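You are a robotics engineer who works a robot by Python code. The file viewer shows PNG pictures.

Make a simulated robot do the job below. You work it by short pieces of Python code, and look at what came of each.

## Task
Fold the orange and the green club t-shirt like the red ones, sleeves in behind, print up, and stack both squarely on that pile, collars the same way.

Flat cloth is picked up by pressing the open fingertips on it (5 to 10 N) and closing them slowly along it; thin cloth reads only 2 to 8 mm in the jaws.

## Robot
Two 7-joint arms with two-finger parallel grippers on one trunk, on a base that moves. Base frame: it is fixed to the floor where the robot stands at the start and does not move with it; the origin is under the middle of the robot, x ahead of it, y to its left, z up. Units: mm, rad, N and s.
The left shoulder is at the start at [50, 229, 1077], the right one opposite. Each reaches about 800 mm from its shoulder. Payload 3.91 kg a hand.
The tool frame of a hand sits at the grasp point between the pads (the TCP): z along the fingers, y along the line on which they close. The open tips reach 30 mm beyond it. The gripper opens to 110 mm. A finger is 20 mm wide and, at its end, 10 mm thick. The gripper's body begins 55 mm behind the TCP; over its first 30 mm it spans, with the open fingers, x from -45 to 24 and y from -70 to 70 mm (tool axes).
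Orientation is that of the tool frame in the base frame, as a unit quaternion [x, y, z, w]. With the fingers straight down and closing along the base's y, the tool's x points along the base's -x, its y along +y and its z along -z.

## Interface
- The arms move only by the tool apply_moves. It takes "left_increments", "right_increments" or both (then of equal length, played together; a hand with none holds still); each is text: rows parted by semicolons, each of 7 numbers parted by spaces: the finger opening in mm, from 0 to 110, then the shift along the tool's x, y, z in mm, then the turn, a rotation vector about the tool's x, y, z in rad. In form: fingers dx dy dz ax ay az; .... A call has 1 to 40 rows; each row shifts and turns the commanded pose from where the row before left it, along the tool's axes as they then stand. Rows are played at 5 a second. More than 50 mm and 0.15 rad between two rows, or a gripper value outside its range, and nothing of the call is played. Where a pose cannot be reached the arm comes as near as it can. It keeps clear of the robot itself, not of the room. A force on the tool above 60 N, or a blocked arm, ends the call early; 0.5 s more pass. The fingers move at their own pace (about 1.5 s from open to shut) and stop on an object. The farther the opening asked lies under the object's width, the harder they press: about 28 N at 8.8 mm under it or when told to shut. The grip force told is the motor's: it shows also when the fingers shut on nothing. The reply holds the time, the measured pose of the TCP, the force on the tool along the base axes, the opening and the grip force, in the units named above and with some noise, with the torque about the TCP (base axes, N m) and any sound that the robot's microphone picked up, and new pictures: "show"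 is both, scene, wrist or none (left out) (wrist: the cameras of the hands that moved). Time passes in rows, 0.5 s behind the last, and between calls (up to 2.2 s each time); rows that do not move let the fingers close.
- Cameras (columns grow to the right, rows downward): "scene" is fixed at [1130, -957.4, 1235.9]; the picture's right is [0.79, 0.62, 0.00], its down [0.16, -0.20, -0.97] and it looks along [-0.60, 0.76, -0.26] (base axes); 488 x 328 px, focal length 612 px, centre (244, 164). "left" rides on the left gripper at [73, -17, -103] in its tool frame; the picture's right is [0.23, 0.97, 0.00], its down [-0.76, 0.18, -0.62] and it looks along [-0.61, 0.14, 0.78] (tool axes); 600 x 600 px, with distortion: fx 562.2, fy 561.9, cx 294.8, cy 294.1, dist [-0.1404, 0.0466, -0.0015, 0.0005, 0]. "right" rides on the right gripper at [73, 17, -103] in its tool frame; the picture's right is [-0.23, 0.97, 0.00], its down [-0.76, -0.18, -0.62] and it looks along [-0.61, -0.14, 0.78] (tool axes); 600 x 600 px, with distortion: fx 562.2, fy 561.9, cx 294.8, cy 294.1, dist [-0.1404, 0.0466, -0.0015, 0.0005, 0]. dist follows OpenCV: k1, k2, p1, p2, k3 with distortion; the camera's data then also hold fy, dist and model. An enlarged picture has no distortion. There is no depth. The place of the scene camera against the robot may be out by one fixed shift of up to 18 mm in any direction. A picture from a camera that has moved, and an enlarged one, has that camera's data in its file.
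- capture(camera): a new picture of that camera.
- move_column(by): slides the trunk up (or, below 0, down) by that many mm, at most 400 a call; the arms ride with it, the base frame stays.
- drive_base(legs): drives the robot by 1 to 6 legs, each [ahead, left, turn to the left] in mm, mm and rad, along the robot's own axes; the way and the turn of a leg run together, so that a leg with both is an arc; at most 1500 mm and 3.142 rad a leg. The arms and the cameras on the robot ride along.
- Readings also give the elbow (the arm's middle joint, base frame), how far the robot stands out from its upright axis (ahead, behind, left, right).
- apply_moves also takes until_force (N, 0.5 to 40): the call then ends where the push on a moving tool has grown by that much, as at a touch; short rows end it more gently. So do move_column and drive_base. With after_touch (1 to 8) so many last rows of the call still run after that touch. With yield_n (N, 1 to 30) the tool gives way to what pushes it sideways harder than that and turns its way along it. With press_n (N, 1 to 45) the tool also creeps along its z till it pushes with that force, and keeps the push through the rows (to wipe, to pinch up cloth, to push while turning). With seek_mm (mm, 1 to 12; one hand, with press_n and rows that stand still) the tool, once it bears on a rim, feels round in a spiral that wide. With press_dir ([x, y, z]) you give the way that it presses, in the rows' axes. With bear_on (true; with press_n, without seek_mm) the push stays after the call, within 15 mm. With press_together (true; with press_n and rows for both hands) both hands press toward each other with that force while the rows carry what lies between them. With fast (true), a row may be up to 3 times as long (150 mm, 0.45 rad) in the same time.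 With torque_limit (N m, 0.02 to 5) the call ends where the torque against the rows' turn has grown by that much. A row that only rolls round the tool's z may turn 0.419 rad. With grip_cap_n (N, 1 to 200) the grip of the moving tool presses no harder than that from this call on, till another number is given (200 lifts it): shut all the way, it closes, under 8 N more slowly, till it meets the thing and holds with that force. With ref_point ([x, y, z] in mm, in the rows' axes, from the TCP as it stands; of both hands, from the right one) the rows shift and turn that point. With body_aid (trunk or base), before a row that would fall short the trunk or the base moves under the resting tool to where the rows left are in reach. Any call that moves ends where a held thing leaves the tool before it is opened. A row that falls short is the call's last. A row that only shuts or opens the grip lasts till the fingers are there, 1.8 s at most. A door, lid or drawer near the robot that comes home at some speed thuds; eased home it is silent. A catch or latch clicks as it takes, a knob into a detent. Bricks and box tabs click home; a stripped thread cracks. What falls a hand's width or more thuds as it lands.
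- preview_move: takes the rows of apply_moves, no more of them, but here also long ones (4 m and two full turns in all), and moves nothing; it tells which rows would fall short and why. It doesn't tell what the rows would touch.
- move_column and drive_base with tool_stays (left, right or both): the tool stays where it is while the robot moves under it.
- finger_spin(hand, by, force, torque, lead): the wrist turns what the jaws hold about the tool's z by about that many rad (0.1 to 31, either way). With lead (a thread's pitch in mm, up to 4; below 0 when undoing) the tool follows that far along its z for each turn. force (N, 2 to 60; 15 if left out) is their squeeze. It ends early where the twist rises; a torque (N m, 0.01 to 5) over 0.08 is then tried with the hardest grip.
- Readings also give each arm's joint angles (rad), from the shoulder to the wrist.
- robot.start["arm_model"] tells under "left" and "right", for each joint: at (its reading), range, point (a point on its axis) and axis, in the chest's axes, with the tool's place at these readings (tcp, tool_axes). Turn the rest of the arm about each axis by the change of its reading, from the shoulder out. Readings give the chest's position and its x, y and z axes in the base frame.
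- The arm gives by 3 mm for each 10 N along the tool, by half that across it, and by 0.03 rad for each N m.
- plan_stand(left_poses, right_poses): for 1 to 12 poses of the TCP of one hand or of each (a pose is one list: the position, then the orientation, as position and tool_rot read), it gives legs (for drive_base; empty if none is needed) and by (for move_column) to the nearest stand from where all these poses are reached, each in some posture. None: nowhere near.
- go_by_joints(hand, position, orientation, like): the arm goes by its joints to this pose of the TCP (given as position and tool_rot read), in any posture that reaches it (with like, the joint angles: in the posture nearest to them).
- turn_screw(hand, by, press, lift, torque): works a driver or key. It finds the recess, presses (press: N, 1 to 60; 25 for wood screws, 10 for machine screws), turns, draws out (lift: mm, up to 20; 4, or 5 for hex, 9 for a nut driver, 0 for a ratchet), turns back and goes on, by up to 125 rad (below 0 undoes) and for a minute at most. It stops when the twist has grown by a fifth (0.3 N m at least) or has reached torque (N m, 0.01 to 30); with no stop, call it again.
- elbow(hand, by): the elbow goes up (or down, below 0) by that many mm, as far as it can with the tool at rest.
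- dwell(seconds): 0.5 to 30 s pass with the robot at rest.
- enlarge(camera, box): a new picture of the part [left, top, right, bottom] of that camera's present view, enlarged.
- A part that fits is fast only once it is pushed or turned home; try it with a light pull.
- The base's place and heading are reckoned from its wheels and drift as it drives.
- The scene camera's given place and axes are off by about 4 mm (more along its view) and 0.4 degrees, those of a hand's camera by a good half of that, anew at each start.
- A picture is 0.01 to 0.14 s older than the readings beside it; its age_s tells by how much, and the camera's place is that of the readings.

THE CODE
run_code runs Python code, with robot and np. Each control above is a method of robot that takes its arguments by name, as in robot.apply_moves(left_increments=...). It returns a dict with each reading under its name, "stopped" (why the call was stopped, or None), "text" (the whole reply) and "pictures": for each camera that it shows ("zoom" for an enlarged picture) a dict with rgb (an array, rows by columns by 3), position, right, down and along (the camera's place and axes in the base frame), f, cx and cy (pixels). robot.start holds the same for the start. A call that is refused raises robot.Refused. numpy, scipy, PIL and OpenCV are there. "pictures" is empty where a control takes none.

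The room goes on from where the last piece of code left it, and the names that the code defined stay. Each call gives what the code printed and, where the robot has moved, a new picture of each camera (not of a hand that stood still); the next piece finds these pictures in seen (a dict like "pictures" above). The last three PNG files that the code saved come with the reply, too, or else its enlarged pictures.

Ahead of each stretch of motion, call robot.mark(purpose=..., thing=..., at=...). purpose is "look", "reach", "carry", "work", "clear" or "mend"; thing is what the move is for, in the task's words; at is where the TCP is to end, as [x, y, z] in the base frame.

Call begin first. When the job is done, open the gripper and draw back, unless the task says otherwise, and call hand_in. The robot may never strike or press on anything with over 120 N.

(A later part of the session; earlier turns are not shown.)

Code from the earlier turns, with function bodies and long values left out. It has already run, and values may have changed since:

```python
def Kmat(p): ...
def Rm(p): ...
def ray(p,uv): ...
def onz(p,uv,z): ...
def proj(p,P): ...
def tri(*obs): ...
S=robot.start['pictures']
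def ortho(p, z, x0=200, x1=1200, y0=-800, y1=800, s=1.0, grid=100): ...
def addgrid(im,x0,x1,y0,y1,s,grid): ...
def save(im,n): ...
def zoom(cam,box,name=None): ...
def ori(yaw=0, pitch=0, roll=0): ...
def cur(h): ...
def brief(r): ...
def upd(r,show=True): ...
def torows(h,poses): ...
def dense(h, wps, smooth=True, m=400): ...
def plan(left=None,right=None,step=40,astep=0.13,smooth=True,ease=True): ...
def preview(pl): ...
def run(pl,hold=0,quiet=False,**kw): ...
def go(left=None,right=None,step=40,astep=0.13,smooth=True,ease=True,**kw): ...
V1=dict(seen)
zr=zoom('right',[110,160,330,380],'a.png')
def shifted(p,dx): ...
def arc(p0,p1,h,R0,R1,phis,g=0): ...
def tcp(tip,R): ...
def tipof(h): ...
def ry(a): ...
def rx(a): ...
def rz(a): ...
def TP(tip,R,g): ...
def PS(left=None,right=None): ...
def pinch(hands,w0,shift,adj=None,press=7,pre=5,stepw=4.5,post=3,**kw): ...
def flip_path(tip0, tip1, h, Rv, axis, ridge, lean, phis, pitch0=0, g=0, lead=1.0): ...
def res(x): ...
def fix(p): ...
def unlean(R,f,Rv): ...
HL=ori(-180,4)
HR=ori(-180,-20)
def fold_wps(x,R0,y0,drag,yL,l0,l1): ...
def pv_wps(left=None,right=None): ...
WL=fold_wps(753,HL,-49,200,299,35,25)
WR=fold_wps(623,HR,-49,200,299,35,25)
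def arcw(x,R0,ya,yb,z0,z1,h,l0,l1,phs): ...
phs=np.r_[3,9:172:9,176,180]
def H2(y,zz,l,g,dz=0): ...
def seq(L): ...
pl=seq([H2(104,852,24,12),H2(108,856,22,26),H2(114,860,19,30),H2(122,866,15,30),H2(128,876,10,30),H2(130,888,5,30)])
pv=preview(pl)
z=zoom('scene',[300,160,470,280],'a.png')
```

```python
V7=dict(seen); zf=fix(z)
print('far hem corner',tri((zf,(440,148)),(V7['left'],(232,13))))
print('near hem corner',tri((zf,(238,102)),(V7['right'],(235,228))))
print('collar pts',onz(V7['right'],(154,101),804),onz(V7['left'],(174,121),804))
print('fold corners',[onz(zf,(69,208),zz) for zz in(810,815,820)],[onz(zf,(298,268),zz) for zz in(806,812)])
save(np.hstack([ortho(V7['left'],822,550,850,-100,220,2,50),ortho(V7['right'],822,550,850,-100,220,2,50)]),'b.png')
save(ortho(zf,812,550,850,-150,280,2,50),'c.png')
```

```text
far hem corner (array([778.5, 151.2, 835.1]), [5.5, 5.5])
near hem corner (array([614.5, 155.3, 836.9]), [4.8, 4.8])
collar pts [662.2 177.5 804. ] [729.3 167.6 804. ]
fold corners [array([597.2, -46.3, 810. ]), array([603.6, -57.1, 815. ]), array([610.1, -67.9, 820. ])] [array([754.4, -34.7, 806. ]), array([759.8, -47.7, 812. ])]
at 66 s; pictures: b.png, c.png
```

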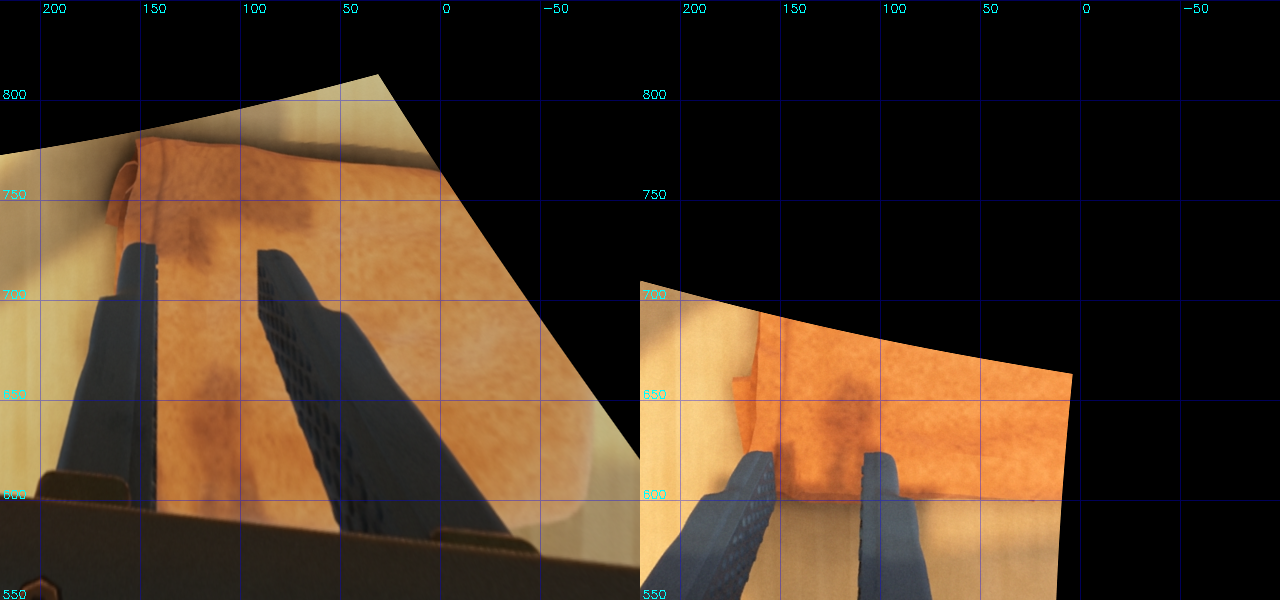

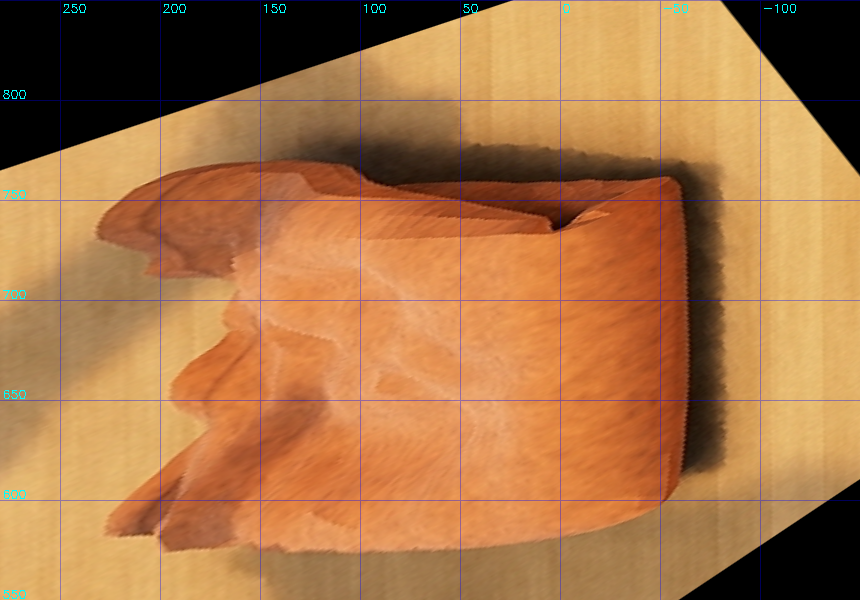

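```python
PL,PR=14,-8
def pair(c,yaw,lean,g,half=60,dzl=0):
    # c: midpoint of both tips; yaw: 0 = final heading (collar +x), -90 = as at pick-up; lean>0: fingers point toward the collar end
    Y=rz(yaw); out={}
    for h,sg,pp in(('left',1,PL),('right',-1,PR)):
        R=Y*ry(-lean)*ori(-90,pp)
        out[h]=TP(np.array(c,float)+Y.apply([0,sg*half,0])+[0,0,dzl if h=='left' else 0],R,g)
    return out
def pvs(L):
    s=seq(L); pv_wps(s['left'],s['right'])
pick=[pair([685,40,900],-90,5,50),pair([685,-39,870],-90,6,50),pair([685,-39,812],-90,6,50),pair([685,-18,812],-90,6,0)]
lift=[pair([685,0,900],-90,5,0),pair([685,60,1010],-90,0,0),pair([690,40,1090],-75,0,0),pair([740,-60,1120],-40,10,0),pair([800,-150,1120],0,25,0)]
for by in(-180,-210,-240):
    yc=-436-by
    dr=[pair([900,yc,1130],0,45,0),pair([1000,yc,1110],0,55,0),pair([985,yc,1050],0,55,0),pair([920,yc,980],0,50,0),pair([860,yc,920],0,45,0),pair([830,yc,890],0,42,0),pair([790,yc,900],0,30,30)]
    print(by); pvs(pick+lift+dr)
```

```text
-180
left hand would fall short: row 10, 11, 12, 13 (row 10: joint 2 at its end (1 is at the shoulder); short by 26.0 mm and 0.052 rad; the last pose is in reach with the trunk moved by -150.0 mm; with body_aid the robot looks for a place from which the rows are in reach)
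-210
left hand would fall short: row 11, 12 (row 11: joint 2 at its end (1 is at the shoulder); short by 88.0 mm and 0.157 rad; the last pose is in reach with the trunk moved by -100.0 mm; with body_aid the robot looks for a place from which the rows are in reach)
-240
left hand would fall short: row 11, 12 (row 11: joint 2 at its end (1 is at the shoulder); short by 45.0 mm and 0.07 rad; the last pose is in reach with the trunk moved by -50.0 mm; with body_aid the robot looks for a place from which the rows are in reach)
at 66 s; pictures: scene
```

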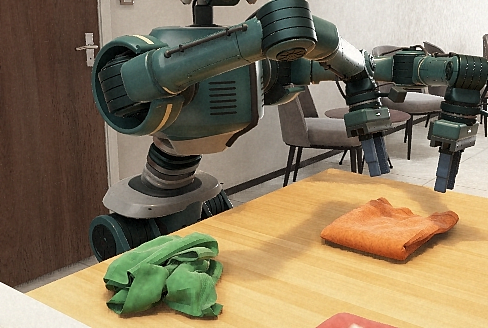

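```python
robot.mark(purpose='reach',thing='the folded end of the orange t-shirt',at=[756,-95,918])
r=upd(robot.drive_base(legs=[[-3,-230,0]]))
print(r['stands out'])
```

```text
t 68.6 stopped: None
  left [753.9, -95.3, 918.8] z [-0.07, -0.08, -0.99] y [-0.0, -1.0, 0.08] F [0.1, -0.1, 0.1] w 30.4 g 0.0 q [1.567, 0.536, -1.464, 1.457, 1.663, -1.649, -2.222] elb [570.0, 145.1, 1077.1]
  right [610.6, -95.5, 916.5] z [0.34, -0.08, -0.94] y [0.0, -1.0, 0.09] F [-0.1, -0.3, -0.1] w 30.2 g 0.1 q [1.953, -0.227, -1.813, 1.609, -1.522, 1.403, 1.794] elb [574.3, -365.0, 1182.9]
  base [242.5, -228.4, 0.005] chest [244.9, -226.8, 1075.9]
[620.0, 300.0, 440.0, 300.0]
at 69 s; pictures: scene, right, left
```

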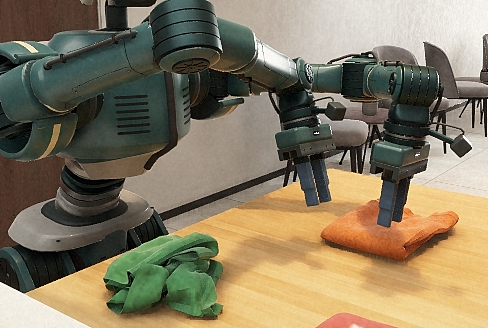

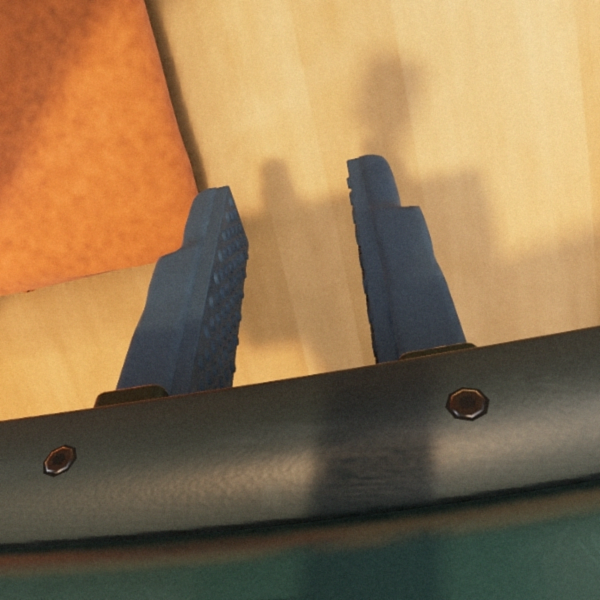

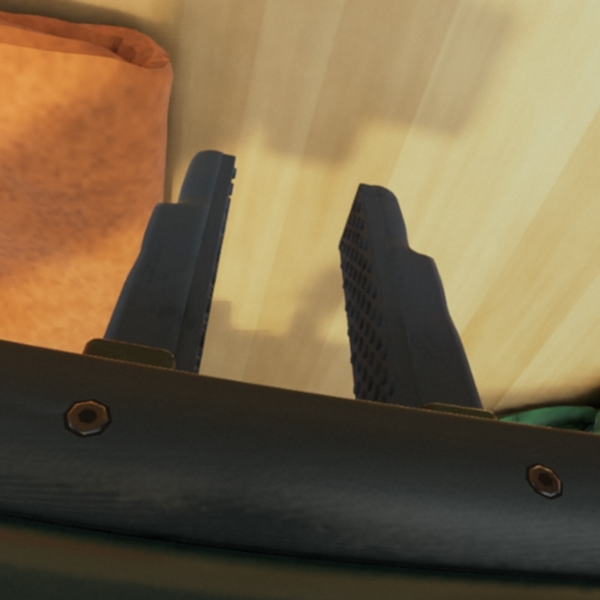

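```python
V8=dict(seen)
for zz in(812,818):
    print(zz,'R',onz(V8['right'],(146,5),zz),onz(V8['right'],(197,195),zz),onz(V8['right'],(140,270),zz),onz(V8['right'],(5,296),zz),'L',onz(V8['left'],(172,70),zz),onz(V8['left'],(164,190),zz),onz(V8['left'],(130,28),zz),onz(V8['left'],(5,12),zz))
for PL,PR,ln in[(22,-4,70),(26,-4,70),(26,-4,80),(30,0,75)]:
    pick=[pair([685,-60,900],-90,5,50),pair([685,-39,870],-90,6,50),pair([685,-39,812],-90,6,50),pair([685,-18,812],-90,6,0)]
    lift=[pair([685,-10,900],-90,5,0),pair([685,-10,1010],-90,5,0),pair([700,-60,1090],-75,10,0),pair([760,-220,1120],-40,25,0),pair([830,-380,1130],-8,45,0)]
    yc=-434
    dr=[pair([900,yc,1130],0,ln-10,0),pair([1000,yc,1110],0,ln,0),pair([985,yc,1050],0,ln,0),pair([920,yc,980],0,ln-10,0),pair([860,yc,920],0,50,0),pair([830,yc,890],0,45,0),pair([790,yc,900],0,30,30)]
    print(PL,PR,ln); pvs(pick+lift+dr)
```

```text
812 R [695.1 -58.2 812. ] [620.7 -59.1 812. ] [595.6 -27.3 812. ] [597.5  35.5 812. ] L [750.9 -57.4 812. ] [698.6 -58.9 812. ] [763.4 -41.6 812. ] [761.9   1.1 812. ]
818 R [693.7 -59.4 818. ] [621.4 -60.3 818. ] [596.9 -29.3 818. ] [598.7  31.9 818. ] L [753.3 -57.8 818. ] [702.6 -59.3 818. ] [765.5 -42.4 818. ] [764.  -1. 818.]
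22 -4 70
right hand would fall short: row 4, 5, 6, 7 (row 4: joint 2 at its end (1 is at the shoulder); short by 20.0 mm and 0.0 rad; another posture of the arm reaches the last pose; with body_aid the robot looks for a place from which the rows are in reach)
26 -4 70
right hand would fall short: row 4, 5, 6, 7 (row 4: joint 2 at its end (1 is at the shoulder); short by 20.0 mm and 0.0 rad; another posture of the arm reaches the last pose; with body_aid the robot looks for a place from which the rows are in reach)
26 -4 80
right hand would fall short: row 4, 5, 6, 7 (row 4: joint 2 at its end (1 is at the shoulder); short by 20.0 mm and 0.0 rad; another posture of the arm reaches the last pose; with body_aid the robot looks for a place from which the rows are in reach)
30 0 75
left hand would fall short: row 7 (row 7: joint 3, 5, 6 at its end (1 is at the shoulder); short by 30.0 mm and 0.087 rad; another posture of the arm reaches the last pose; with body_aid the robot looks for a place from which the rows are in reach)
right hand would fall short: row 4, 5, 6, 7 (row 4: joint 2 at its end (1 is at the shoulder); short by 22.0 mm and 0.0 rad; another posture of the arm reaches the last pose; with body_aid the robot looks for a place from which the rows are in reach)
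at 69 s; pictures: scene
```

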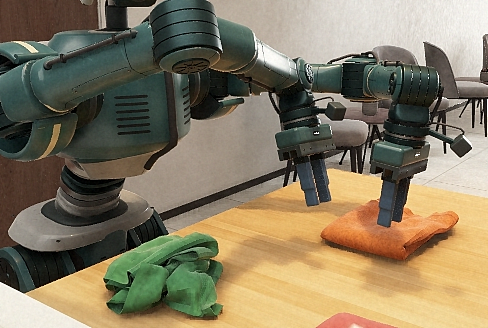

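```python
PL,PR,ln=22,-4,70
pick=[pair([680,-65,880],-90,10,46),pair([680,-47,850],-90,11,46),pair([680,-46,808],-90,11,46),pair([680,-30,811],-90,11,0)]
lift=[pair([680,-25,900],-90,14,0),pair([680,-20,1010],-90,18,0),pair([705,-90,1090],-72,20,0),pair([760,-230,1120],-40,28,0),pair([830,-380,1130],-8,45,0)]
dr=[pair([900,yc,1130],0,ln-10,0),pair([1000,yc,1110],0,ln,0),pair([985,yc,1050],0,ln,0),pair([920,yc,980],0,ln-10,0),pair([860,yc,920],0,50,0),pair([830,yc,890],0,45,0),pair([790,yc,900],0,30,30)]
pvs(pick+lift+dr)
pvs(pick+lift+[pair([900,yc,1130],0,ln-10,0),pair([1020,yc,1090],0,ln,0)])
```

```text
right hand would fall short: row 2, 3, 4, 5, 6, 7 (row 2: joint 2 at its end (1 is at the shoulder); short by 13.0 mm and 0.017 rad; another posture of the arm reaches the last pose; with body_aid the robot looks for a place from which the rows are in reach)
left hand would fall short: row 11 (row 11: joint 2 at its end (1 is at the shoulder); short by 6.0 mm and 0.0 rad; no clear posture reaches the last pose from here; it does with the base 100.0 mm ahead and 0.0 to the left; with body_aid the robot looks for a place from which the rows are in reach)
right hand would fall short: row 2, 3, 4, 5, 6, 7 (row 2: joint 2 at its end (1 is at the shoulder); short by 13.0 mm and 0.017 rad; another posture of the arm reaches the last pose; with body_aid the robot looks for a place from which the rows are in reach)
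at 69 s; pictures: scene
```

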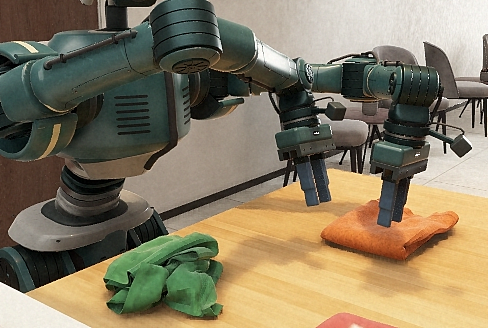

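```python
PL,PR,ln=24,-4,72
pick=[pair([680,-65,880],-90,-8,46),pair([680,-47,850],-90,-10,46),pair([680,-46,808],-90,-10,46),pair([680,-30,811],-90,-10,0)]
lift=[pair([680,-25,900],-90,-10,0),pair([680,-25,1010],-90,-10,0),pair([705,-90,1085],-72,0,0),pair([760,-230,1110],-40,18,0),pair([830,-380,1120],-8,42,0)]
dr=[pair([900,yc,1125],0,ln-10,0),pair([1015,yc,1100],0,ln,0),pair([985,yc,1050],0,ln,0),pair([920,yc,980],0,ln-10,0),pair([860,yc,920],0,50,0),pair([830,yc,890],0,45,0),pair([790,yc,900],0,30,30)]
pvs(pick+lift+dr)
print(pick[2]['left'][1].as_matrix()[:,2],pick[2]['right'][1].as_matrix()[:,2])
```

```text
every row is in reach
[-0.4  0.2 -0.9] [ 0.1  0.2 -1. ]
at 69 s; pictures: scene
```

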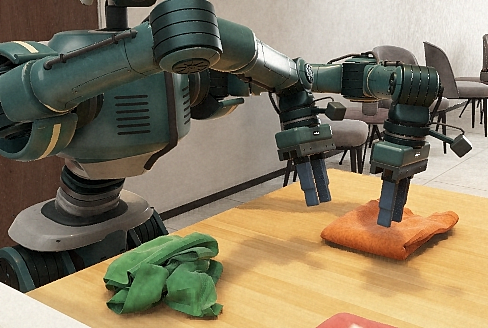

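```python
robot.mark(purpose='reach',thing='the folded end of the orange t-shirt',at=[622,-50,845])
s=seq([pair([679,-62,875],-90,-8,48),pair([679,-47,850],-90,-10,48,dzl=4),pair([679,-46,824],-90,-10,48,dzl=6)])
r=go(left=s['left'],right=s['right'],step=25)
print(tipof('left'),tipof('right'))
z=zoom('scene',[300,160,470,280],'a.png')
```

```text
t 70.5 stopped: None
  left [751.2, -51.1, 857.0] z [-0.41, 0.16, -0.9] y [0.0, -0.99, -0.17] F [0.1, 0.0, 0.1] w 48.2 g 0.1 q [1.6, 0.363, -1.785, 1.087, 1.84, -1.829, -2.395] elb [590.1, 95.8, 1075.9]
  right [616.6, -50.9, 852.9] z [0.07, 0.17, -0.98] y [-0.0, -0.98, -0.18] F [0.0, -0.2, 0.0] w 48.2 g 0.1 q [1.693, -0.185, -1.792, 1.449, -1.496, 1.173, 1.637] elb [594.9, -377.9, 1104.0]
  base [242.5, -228.7, 0.005] chest [244.8, -227.0, 1071.0]
[739.  -46.4 830. ] [618.6 -45.7 823.4]
at 71 s; pictures: scene, right, left, a.png
```

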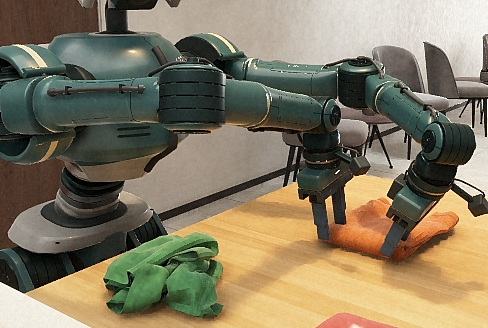

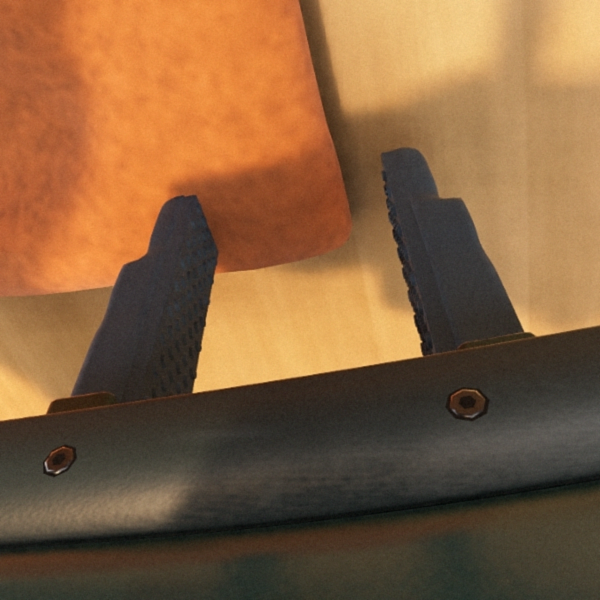

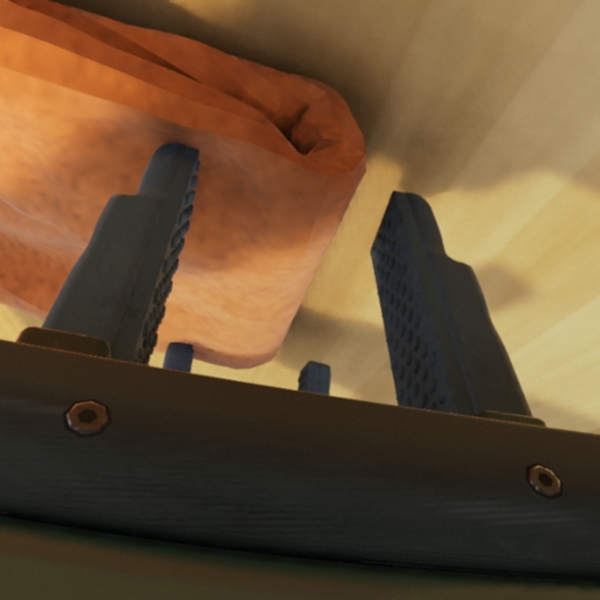

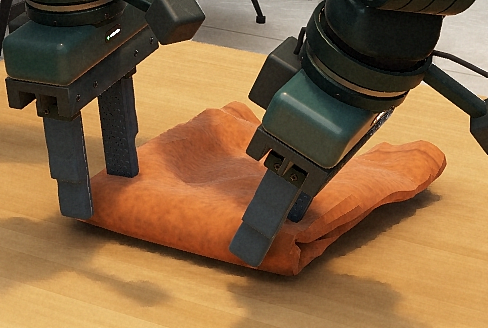

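```python
r=pinch(['left','right'],48,{'left':[0,15,2],'right':[0,15,2]},adj={'left':[2,0,-12],'right':[1,0,-11]},press=9,pre=6,post=2,stepw=4.8)
print(tipof('left'),tipof('right'))
z=zoom('scene',[300,160,470,280],'a.png')
```

```text
t 74.7 stopped: None
  left [748.8, -36.3, 843.0] z [-0.4, 0.16, -0.9] y [0.0, -0.99, -0.17] F [-0.2, -2.8, 9.9] w 8.5 g 25.2 q [1.573, 0.403, -1.78, 1.11, 1.808, -1.806, -2.409] elb [586.0, 107.9, 1067.1]
  right [618.2, -34.9, 836.5] z [0.07, 0.18, -0.98] y [-0.0, -0.98, -0.18] F [-0.5, -2.2, 8.3] w 7.1 g 23.0 q [1.655, -0.243, -1.813, 1.367, -1.515, 1.155, 1.625] elb [590.8, -360.1, 1091.0]
  base [242.5, -228.7, 0.005] chest [243.7, -227.8, 1070.9]
[736.8 -31.6 815.9] [620.4 -29.5 807.1]
at 75 s; pictures: scene, right, left, a.png
```

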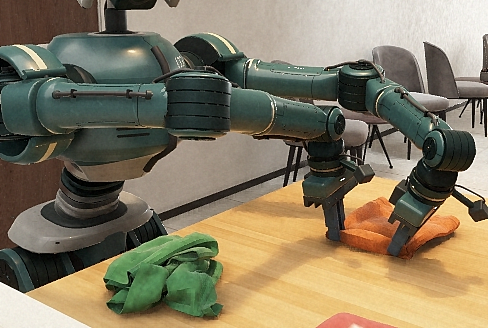

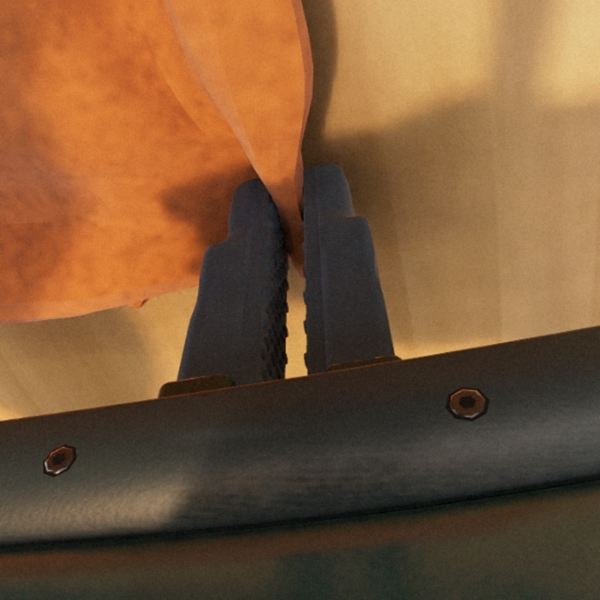

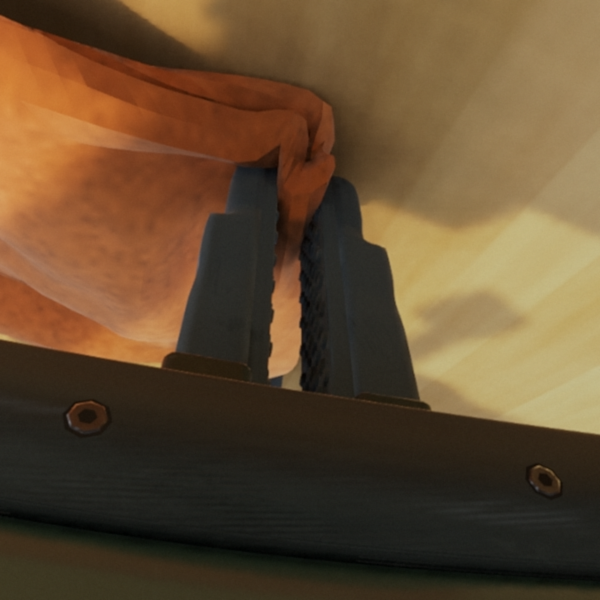

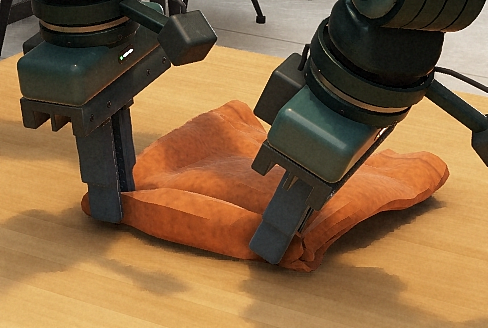

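```python
robot.mark(purpose='carry',thing='the orange t-shirt to the pile',at=[805,-490,905])
def pr(c,yaw,lean,g=0): return pair(c,yaw,lean,g,half=59,dzl=7)
s=seq([pr([679,-28,835],-90,-10),pr([680,-24,920],-90,-10),pr([680,-25,1020],-90,-10),pr([700,-85,1085],-72,0),pr([740,-200,1110],-40,12),pr([770,-300,1115],-10,25)])
pl=plan(left=s['left'],right=s['right'],step=32,astep=0.11)
pv=preview(pl)
if 'every row' in pv['text']: r=run(pl)
z=zoom('scene',[260,40,488,260],'a.png')
```

```text
22 rows; every row is in reach
t 80.6 stopped: None
  left [771.7, -228.2, 1142.8] z [0.3, -0.47, -0.83] y [0.89, -0.16, 0.42] F [-1.1, -5.4, -0.5] w 7.6 g 22.1 q [2.347, 0.318, -2.007, 1.358, 2.389, -1.021, -0.983] elb [512.9, 82.9, 1274.7]
  right [748.6, -354.1, 1140.3] z [0.43, -0.01, -0.9] y [0.89, -0.15, 0.42] F [0.9, 5.2, -0.4] w 6.4 g 20.5 q [2.169, 0.557, -1.602, 1.593, -1.44, 1.63, -0.382] elb [522.9, -600.9, 1223.9]
  base [242.5, -228.6, 0.005] chest [244.9, -226.9, 1070.8]
at 81 s; pictures: scene, right, left, a.png
```

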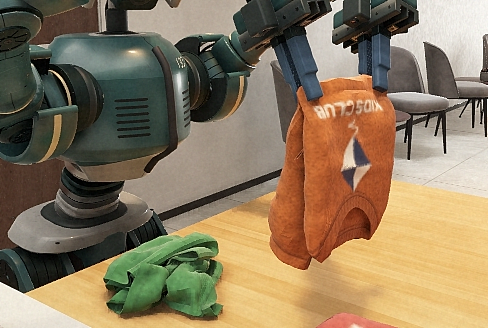

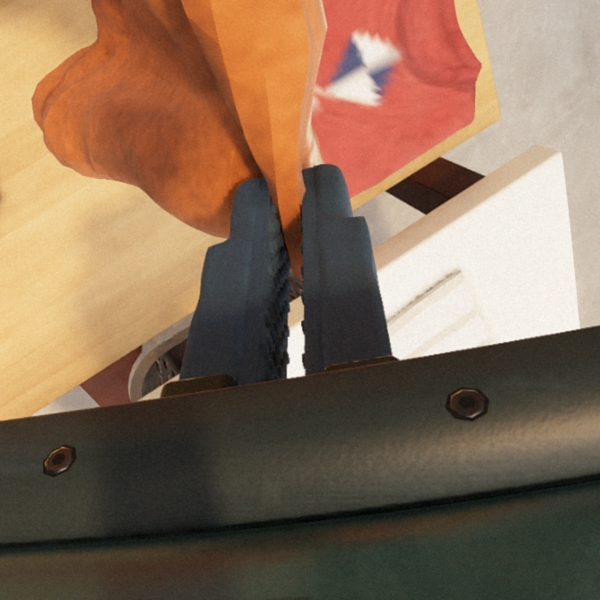

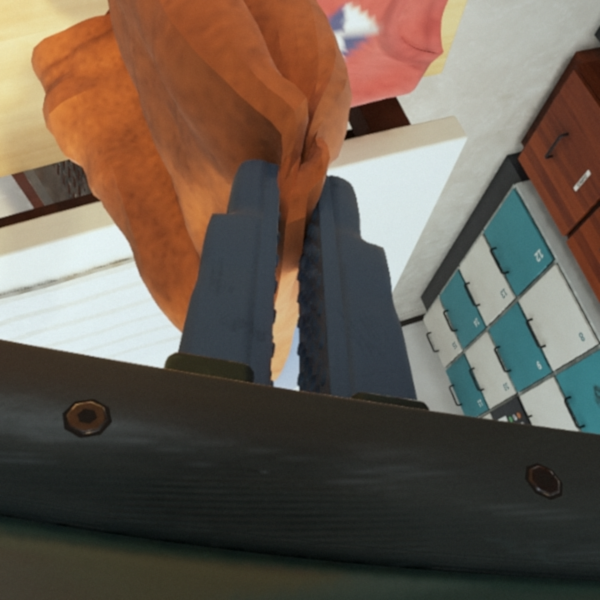

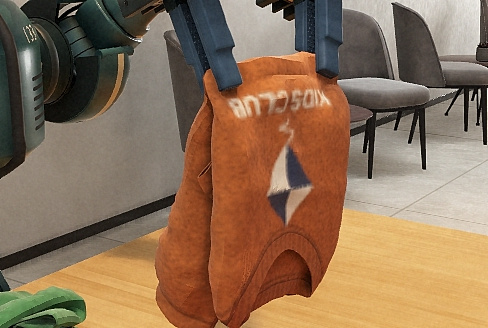

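```python
V9=dict(seen); sf=fix(V9['scene'])
print(tipof('left'),tipof('right'))
print('red collar pt R',tri((V9['right'],(481,65)),(V9['left'],(442,52)),(zr,(308,510))))
print('red shoulder R',tri((V9['right'],(473,123)),(V9['left'],(412,91)),(zr,(208,506))))
print('kite centre',tri((V9['right'],(365,68)),(zr,(333,378))))
print('table corner',tri((V9['right'],(499,119)),(V9['left'],(441,72)),(zr,(191,502))), onz(V9['right'],(499,119),801), onz(zr,(191,502),801))
print('pile near-left top corner',tri((sf,(343,312)),(zr,(440,178))))
za=zoom('right',[300,0,520,220],'a.png')
zb=zoom('scene',[250,170,410,290],'b.png')
for nm,uv in[('hem near corner',(305,269)),('hem mid',(272,240)),('shoulder near',(320,262)),('shoulder far',(372,238))]:
    o,v=ray(sf,uv); print(nm,[o+v*(y-o[1])/v[1] for y in(-390,-300,-220)])
print('hem R cam',[onz(V9['right'],(36,100),zz) for zz in(880,900)],[onz(V9['right'],(85,175),zz) for zz in(880,900)])
```

```text
[ 780.7 -242.4 1117.9] [ 761.4 -354.3 1113.2]
red collar pt R (array([1012.3, -468.7,  865.5]), [3.4, 5.8, 4.6])
red shoulder R (array([ 993.1, -513.4,  865.5]), [4.2, 5.8, 4.1])
kite centre (array([ 916.3, -424.9,  856.3]), [1.2, 1.2])
table corner (array([1060. , -554.1,  815. ]), [3.6, 6.8, 4.5]) [1069.2 -558.5  801. ] [1071.9 -561.3  801. ]
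pile near-left top corner (array([ 808.6, -346.9,  856.8]), [1.6, 1.6])
hem near corner [array([ 780.9, -390. ,  922.4]), array([ 724.4, -300. ,  873.5]), array([ 674.2, -220. ,  830. ])]
hem mid [array([ 733. , -390. ,  946.5]), array([ 668.8, -300. ,  901.5]), array([ 611.8, -220. ,  861.5])]
shoulder near [array([ 800.7, -390. ,  936.8]), array([ 747.4, -300. ,  890.2]), array([ 700. , -220. ,  848.8])]
shoulder far [array([ 863.4, -390. ,  981.9]), array([ 820.1, -300. ,  942.6]), array([ 781.6, -220. ,  907.6])]
hem R cam [array([ 701.1, -331. ,  880. ]), array([ 702.7, -328.4,  900. ])] [array([ 700.8, -384.2,  880. ]), array([ 702.4, -378.7,  900. ])]
at 82 s; pictures: a.png, b.png
```

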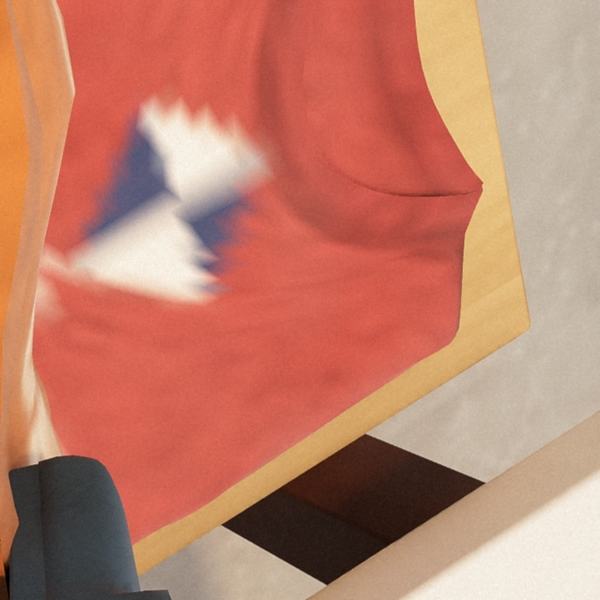

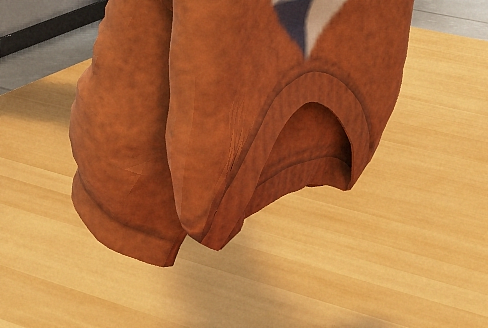

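```python
def pr(c,yaw,lean,g=0): return pair(c,yaw,lean,g,half=56.5,dzl=5)
yc=-431
s=seq([pr([815,-375,1112],-3,55),pr([860,yc,1105],0,86)])
pl=plan(left=s['left'],right=s['right'],step=32,astep=0.11)
for X in(1020,1030,1040): pvs([pr([815,-375,1112],-3,55),pr([860,yc,1105],0,86),pr([X,yc,1075],0,86)])
pv=preview(pl)
if 'every row' in pv['text']: r=run(pl)
z=zoom('scene',[240,80,488,328],'a.png')
```

```text
every row is in reach
every row is in reach
left hand would fall short: row 3 (row 3: joint 2 at its end (1 is at the shoulder); short by 7.0 mm and 0.0 rad; no clear posture reaches the last pose from here; it does with the base 100.0 mm ahead and 0.0 to the left; with body_aid the robot looks for a place from which the rows are in reach)
11 rows; every row is in reach
t 84.8 stopped: None
  left [833.8, -361.7, 1110.2] z [0.91, -0.41, -0.07] y [0.08, -0.0, 1.0] F [-0.5, -4.9, 0.2] w 7.2 g 21.4 q [2.251, -0.103, -2.217, 1.527, 0.417, -0.822, 0.677] elb [539.9, -43.8, 1257.9]
  right [827.7, -488.4, 1106.3] z [0.99, 0.07, -0.08] y [0.08, 0.01, 1.0] F [0.5, 5.4, -0.1] w 6.2 g 20.2 q [1.504, 1.133, -1.335, 2.059, -2.85, 0.895, -0.279] elb [447.0, -727.0, 1068.8]
  base [242.5, -228.7, 0.005] chest [244.7, -226.9, 1074.3]
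at 85 s; pictures: scene, right, left, a.png
```

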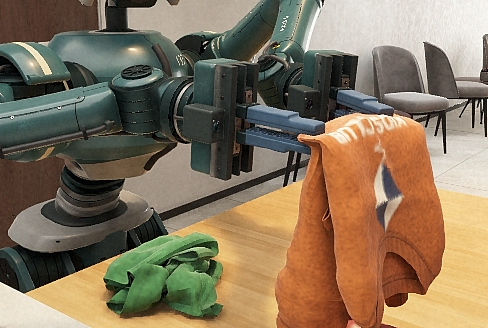

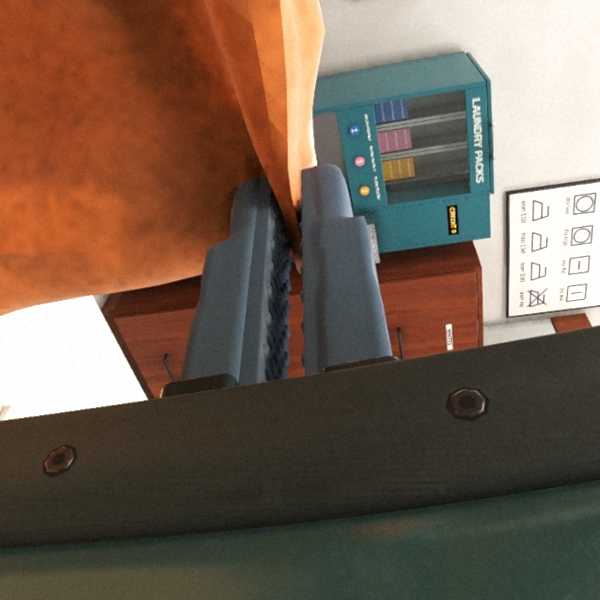

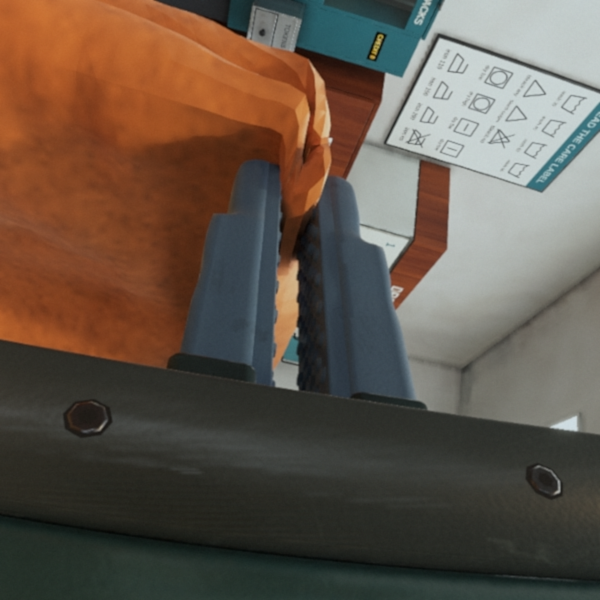

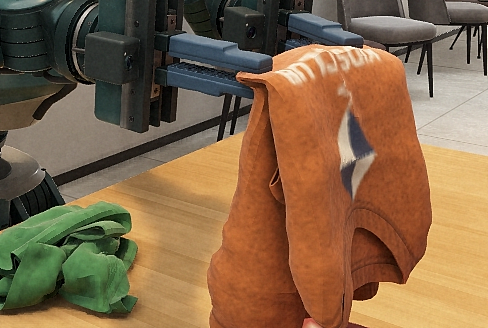

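```python
sf=fix(seen['scene']); print(tipof('left'),tipof('right'))
for nm,uv,ys in[('hem half left sil',(276,290),(-510,-480,-440)),('hem half left sil low',(283,325),(-510,-480,-440)),('collar half near edge',(328,215),(-520,-505)),('collar half near edge low',(350,318),(-520,-505)),('shoulder far',(441,265),(-360,-345)),('collar far pt',(424,293),(-385,-370)),('hem far corner',(405,303),(-360,-345)),('pinch corner',(299,137),(-515,-505))]:
    o,v=ray(sf,uv); print(nm,[o+v*(y-o[1])/v[1] for y in ys])
```

```text
[ 861.1 -373.9 1108.1] [ 857.5 -486.3 1104. ]
hem half left sil [array([ 824.1, -510. ,  956.3]), array([ 803.1, -480. ,  937.9]), array([ 775.1, -440. ,  913.3])]
hem half left sil low [array([ 833.1, -510. ,  921.9]), array([ 812.6, -480. ,  901.1]), array([ 785.4, -440. ,  873.4])]
collar half near edge [array([ 883.9, -520. , 1049.2]), array([ 875.3, -505. , 1043. ])]
collar half near edge low [array([ 909.7, -520. ,  960.5]), array([ 901.9, -505. ,  951.2])]
shoulder far [array([ 928.9, -360. ,  958.7]), array([ 923.7, -345. ,  951.8])]
collar far pt [array([ 922.7, -385. ,  934.5]), array([ 917.1, -370. ,  926.7])]
hem far corner [array([ 893., -360.,  903.]), array([ 887. , -345. ,  894.8])]
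pinch corner [array([ 849.3, -515. , 1111.6]), array([ 842.8, -505. , 1109. ])]
at 85 s; pictures: none, as the robot has not moved
```

```python
print('white top corner',tri((V9['right'],(558,150)),(V9['left'],(467,137))))
def pr(c,yaw,lean,g=0): return pair(c,yaw,lean,g,half=55,dzl=4)
P=[(875,1104,86),(905,1101,86),(945,1097,86),(988,1093,86),(1028,1086,86),(1028,1056,86),(1014,1046,85),(995,1036,84),(972,1022,82),(948,1005,79),(924,986,76),(901,965,73),(880,944,70),(862,925,67),(848,910,65),(841,902,64)]
pl=seq([pr([x,yc,zz],0,l) for x,zz,l in P])
pv=preview(pl)
if 'every row' in pv['text']: r=run(pl)
print(tipof('left'),tipof('right'))
z=zoom('scene',[240,200,488,328],'a.png')
```

```text
white top corner (array([1039.1, -544.9,  915.3]), [3.0, 3.0])
16 rows; right hand would fall short: row 8 (row 8: joint 5 at its end (1 is at the shoulder); short by 21.0 mm and 0.017 rad; another posture of the arm reaches the last pose; with body_aid the robot looks for a place from which the rows are in reach)
[ 861.1 -373.9 1108.1] [ 857.5 -486.3 1104. ]
at 86 s; pictures: scene, a.png
```

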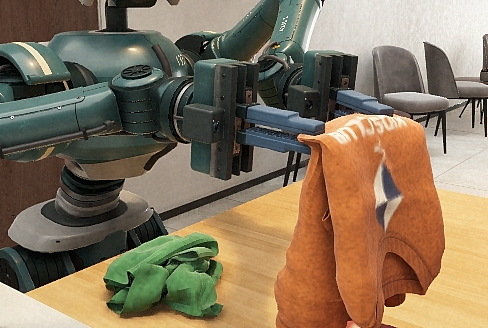

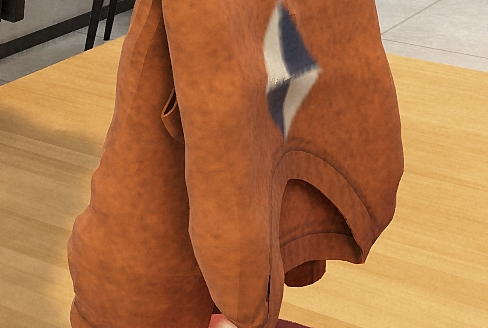

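```python
print('top',tri((V9['right'],(560,151)),(V9['left'],(467,137)),(V1['right'],(163,393))))
print('bottom',tri((V9['right'],(540,145)),(V9['left'],(456,116)),(V1['right'],(164,372))))
for uv in[(0,283),(97,327)]:
    print([onz(fix(S['scene']),uv,zz) for zz in(880,900,915)])
def pr2(c,ll,lr,g=0,half=55):
    a=pair(c,0,ll,g,half=half,dzl=4); b=pair(c,0,lr,g,half=half); return {'left':a['left'],'right':b['right']}
for dr_ in(6,12,18):
    pl=seq([pr2([x,yc,zz],l,min(l,max(86-dr_-(86-l)*0.6,86-dr_*(i+1)/3 if i<3 else 0))) for i,(x,zz,l) in enumerate(P)])
    print(dr_);pv=preview(pl)
```

```text
top (array([1057.8, -568.8,  894.4]), [5.0, 6.4, 4.7])
bottom (array([1064.2, -575. ,  859.2]), [4.1, 7.7, 7.1])
[array([ 452.6, -587.1,  880. ]), array([ 491.8, -608.1,  900. ]), array([ 521.2, -623.8,  915. ])]
[array([ 634.8, -579.7,  880. ]), array([ 663.5, -601.1,  900. ]), array([ 685. , -617.2,  915. ])]
6
16 rows; every row is in reach
12
16 rows; every row is in reach
18
16 rows; every row is in reach
at 86 s; pictures: scene
```

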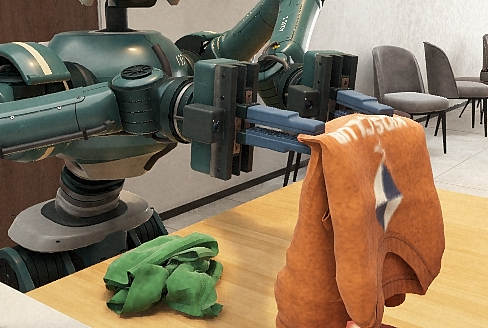

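```python
dr_=8
pl=seq([pr2([x,yc,zz],l,min(l,max(86-dr_-(86-l)*0.6,86-dr_*(i+1)/3 if i<3 else 0))) for i,(x,zz,l) in enumerate(P)])
pv=preview(pl)
if 'every row' in pv['text']: r=run(pl)
print(tipof('left'),tipof('right'))
```

```text
16 rows; every row is in reach
t 90.2 stopped: None
  left [817.8, -363.3, 917.6] z [0.83, -0.4, -0.39] y [0.43, 0.0, 0.9] F [0.2, -3.0, 0.3] w 7.1 g 20.8 q [1.672, 0.009, -1.962, 1.494, 0.367, -0.895, 0.37] elb [603.1, -12.1, 1101.2]
  right [815.9, -488.4, 916.3] z [0.9, 0.07, -0.43] y [0.43, -0.0, 0.9] F [0.2, 3.4, -0.1] w 6.1 g 20.4 q [1.204, 1.114, -1.4, 2.012, -2.831, 0.864, -0.26] elb [443.0, -724.1, 1025.0]
  base [242.5, -228.7, 0.005] chest [245.1, -226.7, 1077.2]
[ 842.6 -375.4  905.8] [ 842.9 -486.2  903.5]
at 90 s; pictures: scene, right, left
```

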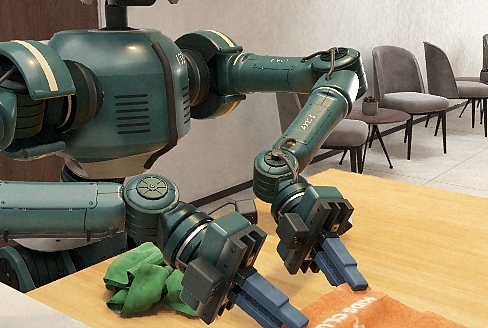

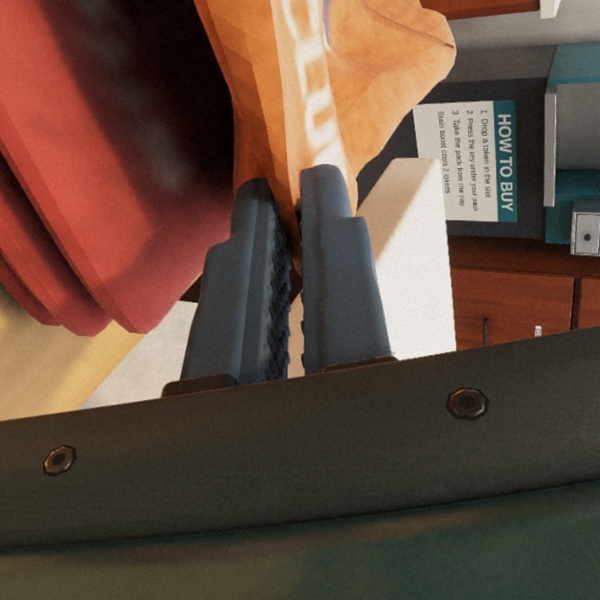

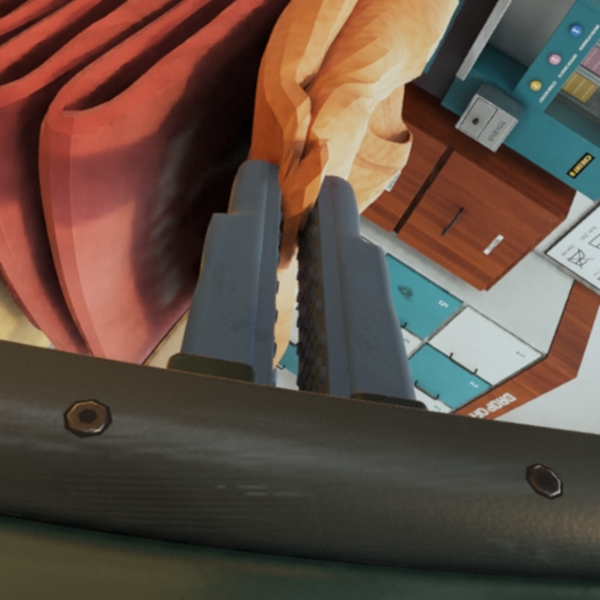

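```python
V10=dict(seen); sf=fix(V10['scene'])
print('red right near corner',tri((V10['right'],(145,333)),(zr,(40,268))), onz(V10['right'],(145,333),850),onz(V10['left'],(140,365),850))
print('red left near corner',tri((V10['left'],(55,108)),(zr,(440,180))),onz(V10['left'],(55,108),850))
print('orange collar',tri((V10['right'],(455,45)),(V10['left'],(412,140))))
za=zoom('right',[280,0,500,220],'a.png'); zb=zoom('left',[240,0,480,240],'b.png')
```

```text
red right near corner (array([ 820. , -521.7,  849.2]), [0.1, 0.1]) [ 819.3 -520.9  850. ] [ 837.2 -588.4  850. ]
red left near corner (array([ 809.4, -348.3,  856.6]), [1.0, 1.0]) [ 816.  -357.8  850. ]
orange collar (array([1011.3, -487.6,  911.8]), [3.4, 3.4])
at 91 s; pictures: a.png, b.png
```

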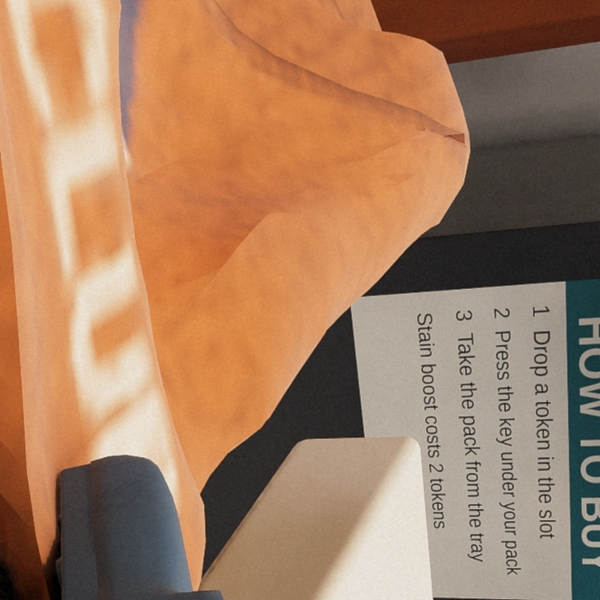

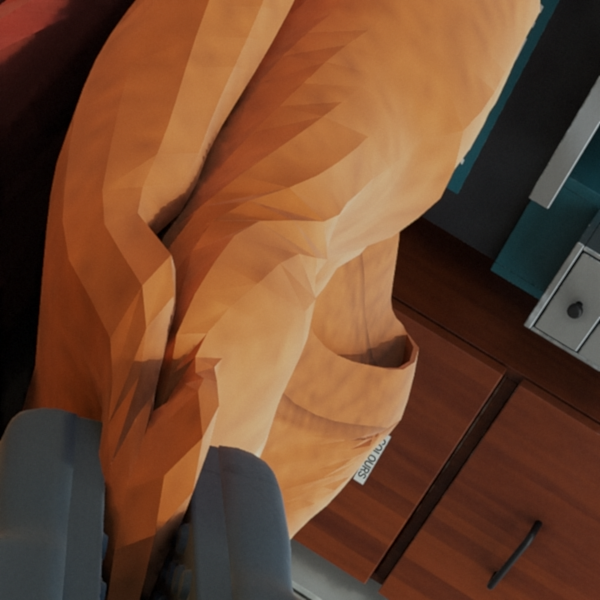

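```python
for a,b in[((466,138),(388,432)),((466,138),(418,350)),((440,50),(415,345))]:
    print(tri((za,a),(zb,b)))
```

```text
(array([ 980.3, -482. ,  917.5]), [1.9, 1.9])
(array([1016.7, -489.8,  910.3]), [3.6, 3.6])
(array([ 996.4, -470.7,  911.1]), [2.8, 2.8])
at 91 s; pictures: none, as the robot has not moved
```

```python
def gam(im,g=0.45): return (255*(im/255.)**g).astype(np.uint8)
a=zoom('right',[60,0,400,340]); b=zoom('left',[100,0,440,340])
save(np.hstack([np.rot90(gam(a['rgb'])),np.rot90(gam(b['rgb']))]),'a.png')
z=zoom('scene',[280,250,440,328],'b.png')
```

```text
at 91 s; pictures: a.png, b.png
```

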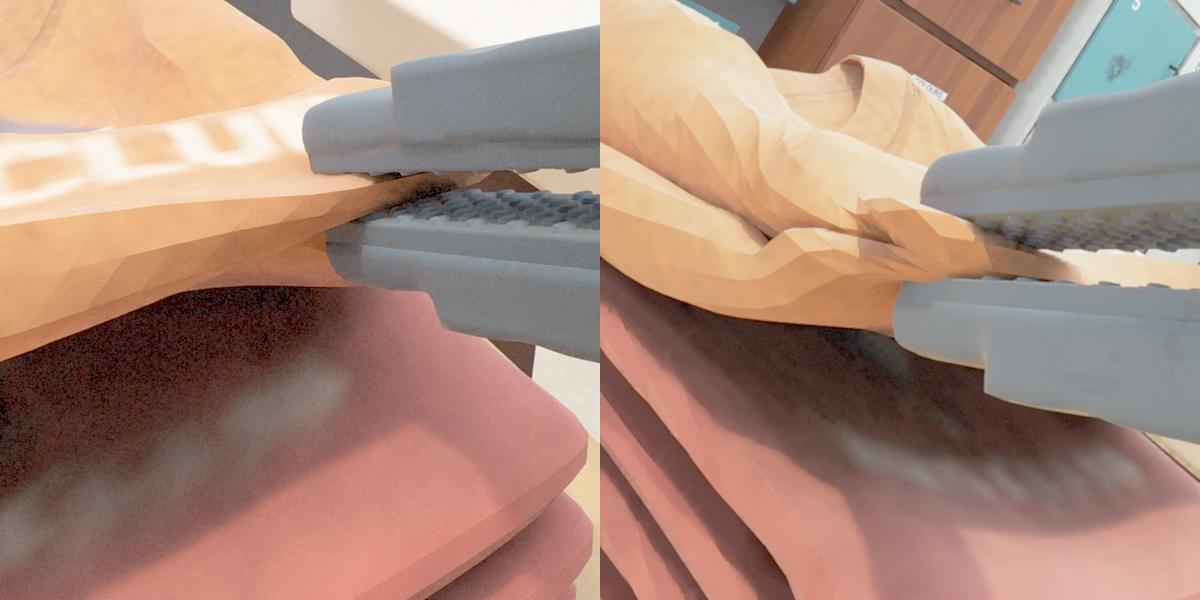

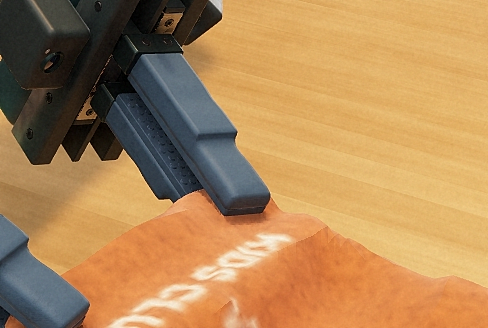

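```python
pl=seq([pr2([x,yc-1,zz],l,l) for x,zz,l in[(838,899,64),(831,893,63),(825,887,62),(821,882,62),(820,880,62)]])
r=run(pl)
print(tipof('left'),tipof('right'))
za2=zoom('right',[280,0,500,220],'a.png'); zb2=zoom('left',[240,0,480,240],'b.png')
```

```text
t 92.0 stopped: None
  left [796.2, -364.6, 897.1] z [0.81, -0.41, -0.43] y [0.47, -0.0, 0.88] F [0.2, -2.6, 0.6] w 7.1 g 20.9 q [1.641, 0.01, -1.963, 1.546, 0.365, -0.935, 0.386] elb [604.0, -11.1, 1091.0]
  right [793.6, -489.1, 893.6] z [0.88, 0.07, -0.47] y [0.47, -0.0, 0.88] F [0.2, 2.9, 0.1] w 6.1 g 20.2 q [1.155, 1.145, -1.412, 2.068, -2.857, 0.89, -0.23] elb [432.9, -729.1, 1020.8]
  base [242.5, -228.7, 0.005] chest [245.0, -226.8, 1077.2]
[ 820.4 -376.8  884.2] [ 820.1 -487.1  879.6]
at 92 s; pictures: scene, right, left, a.png, b.png
```

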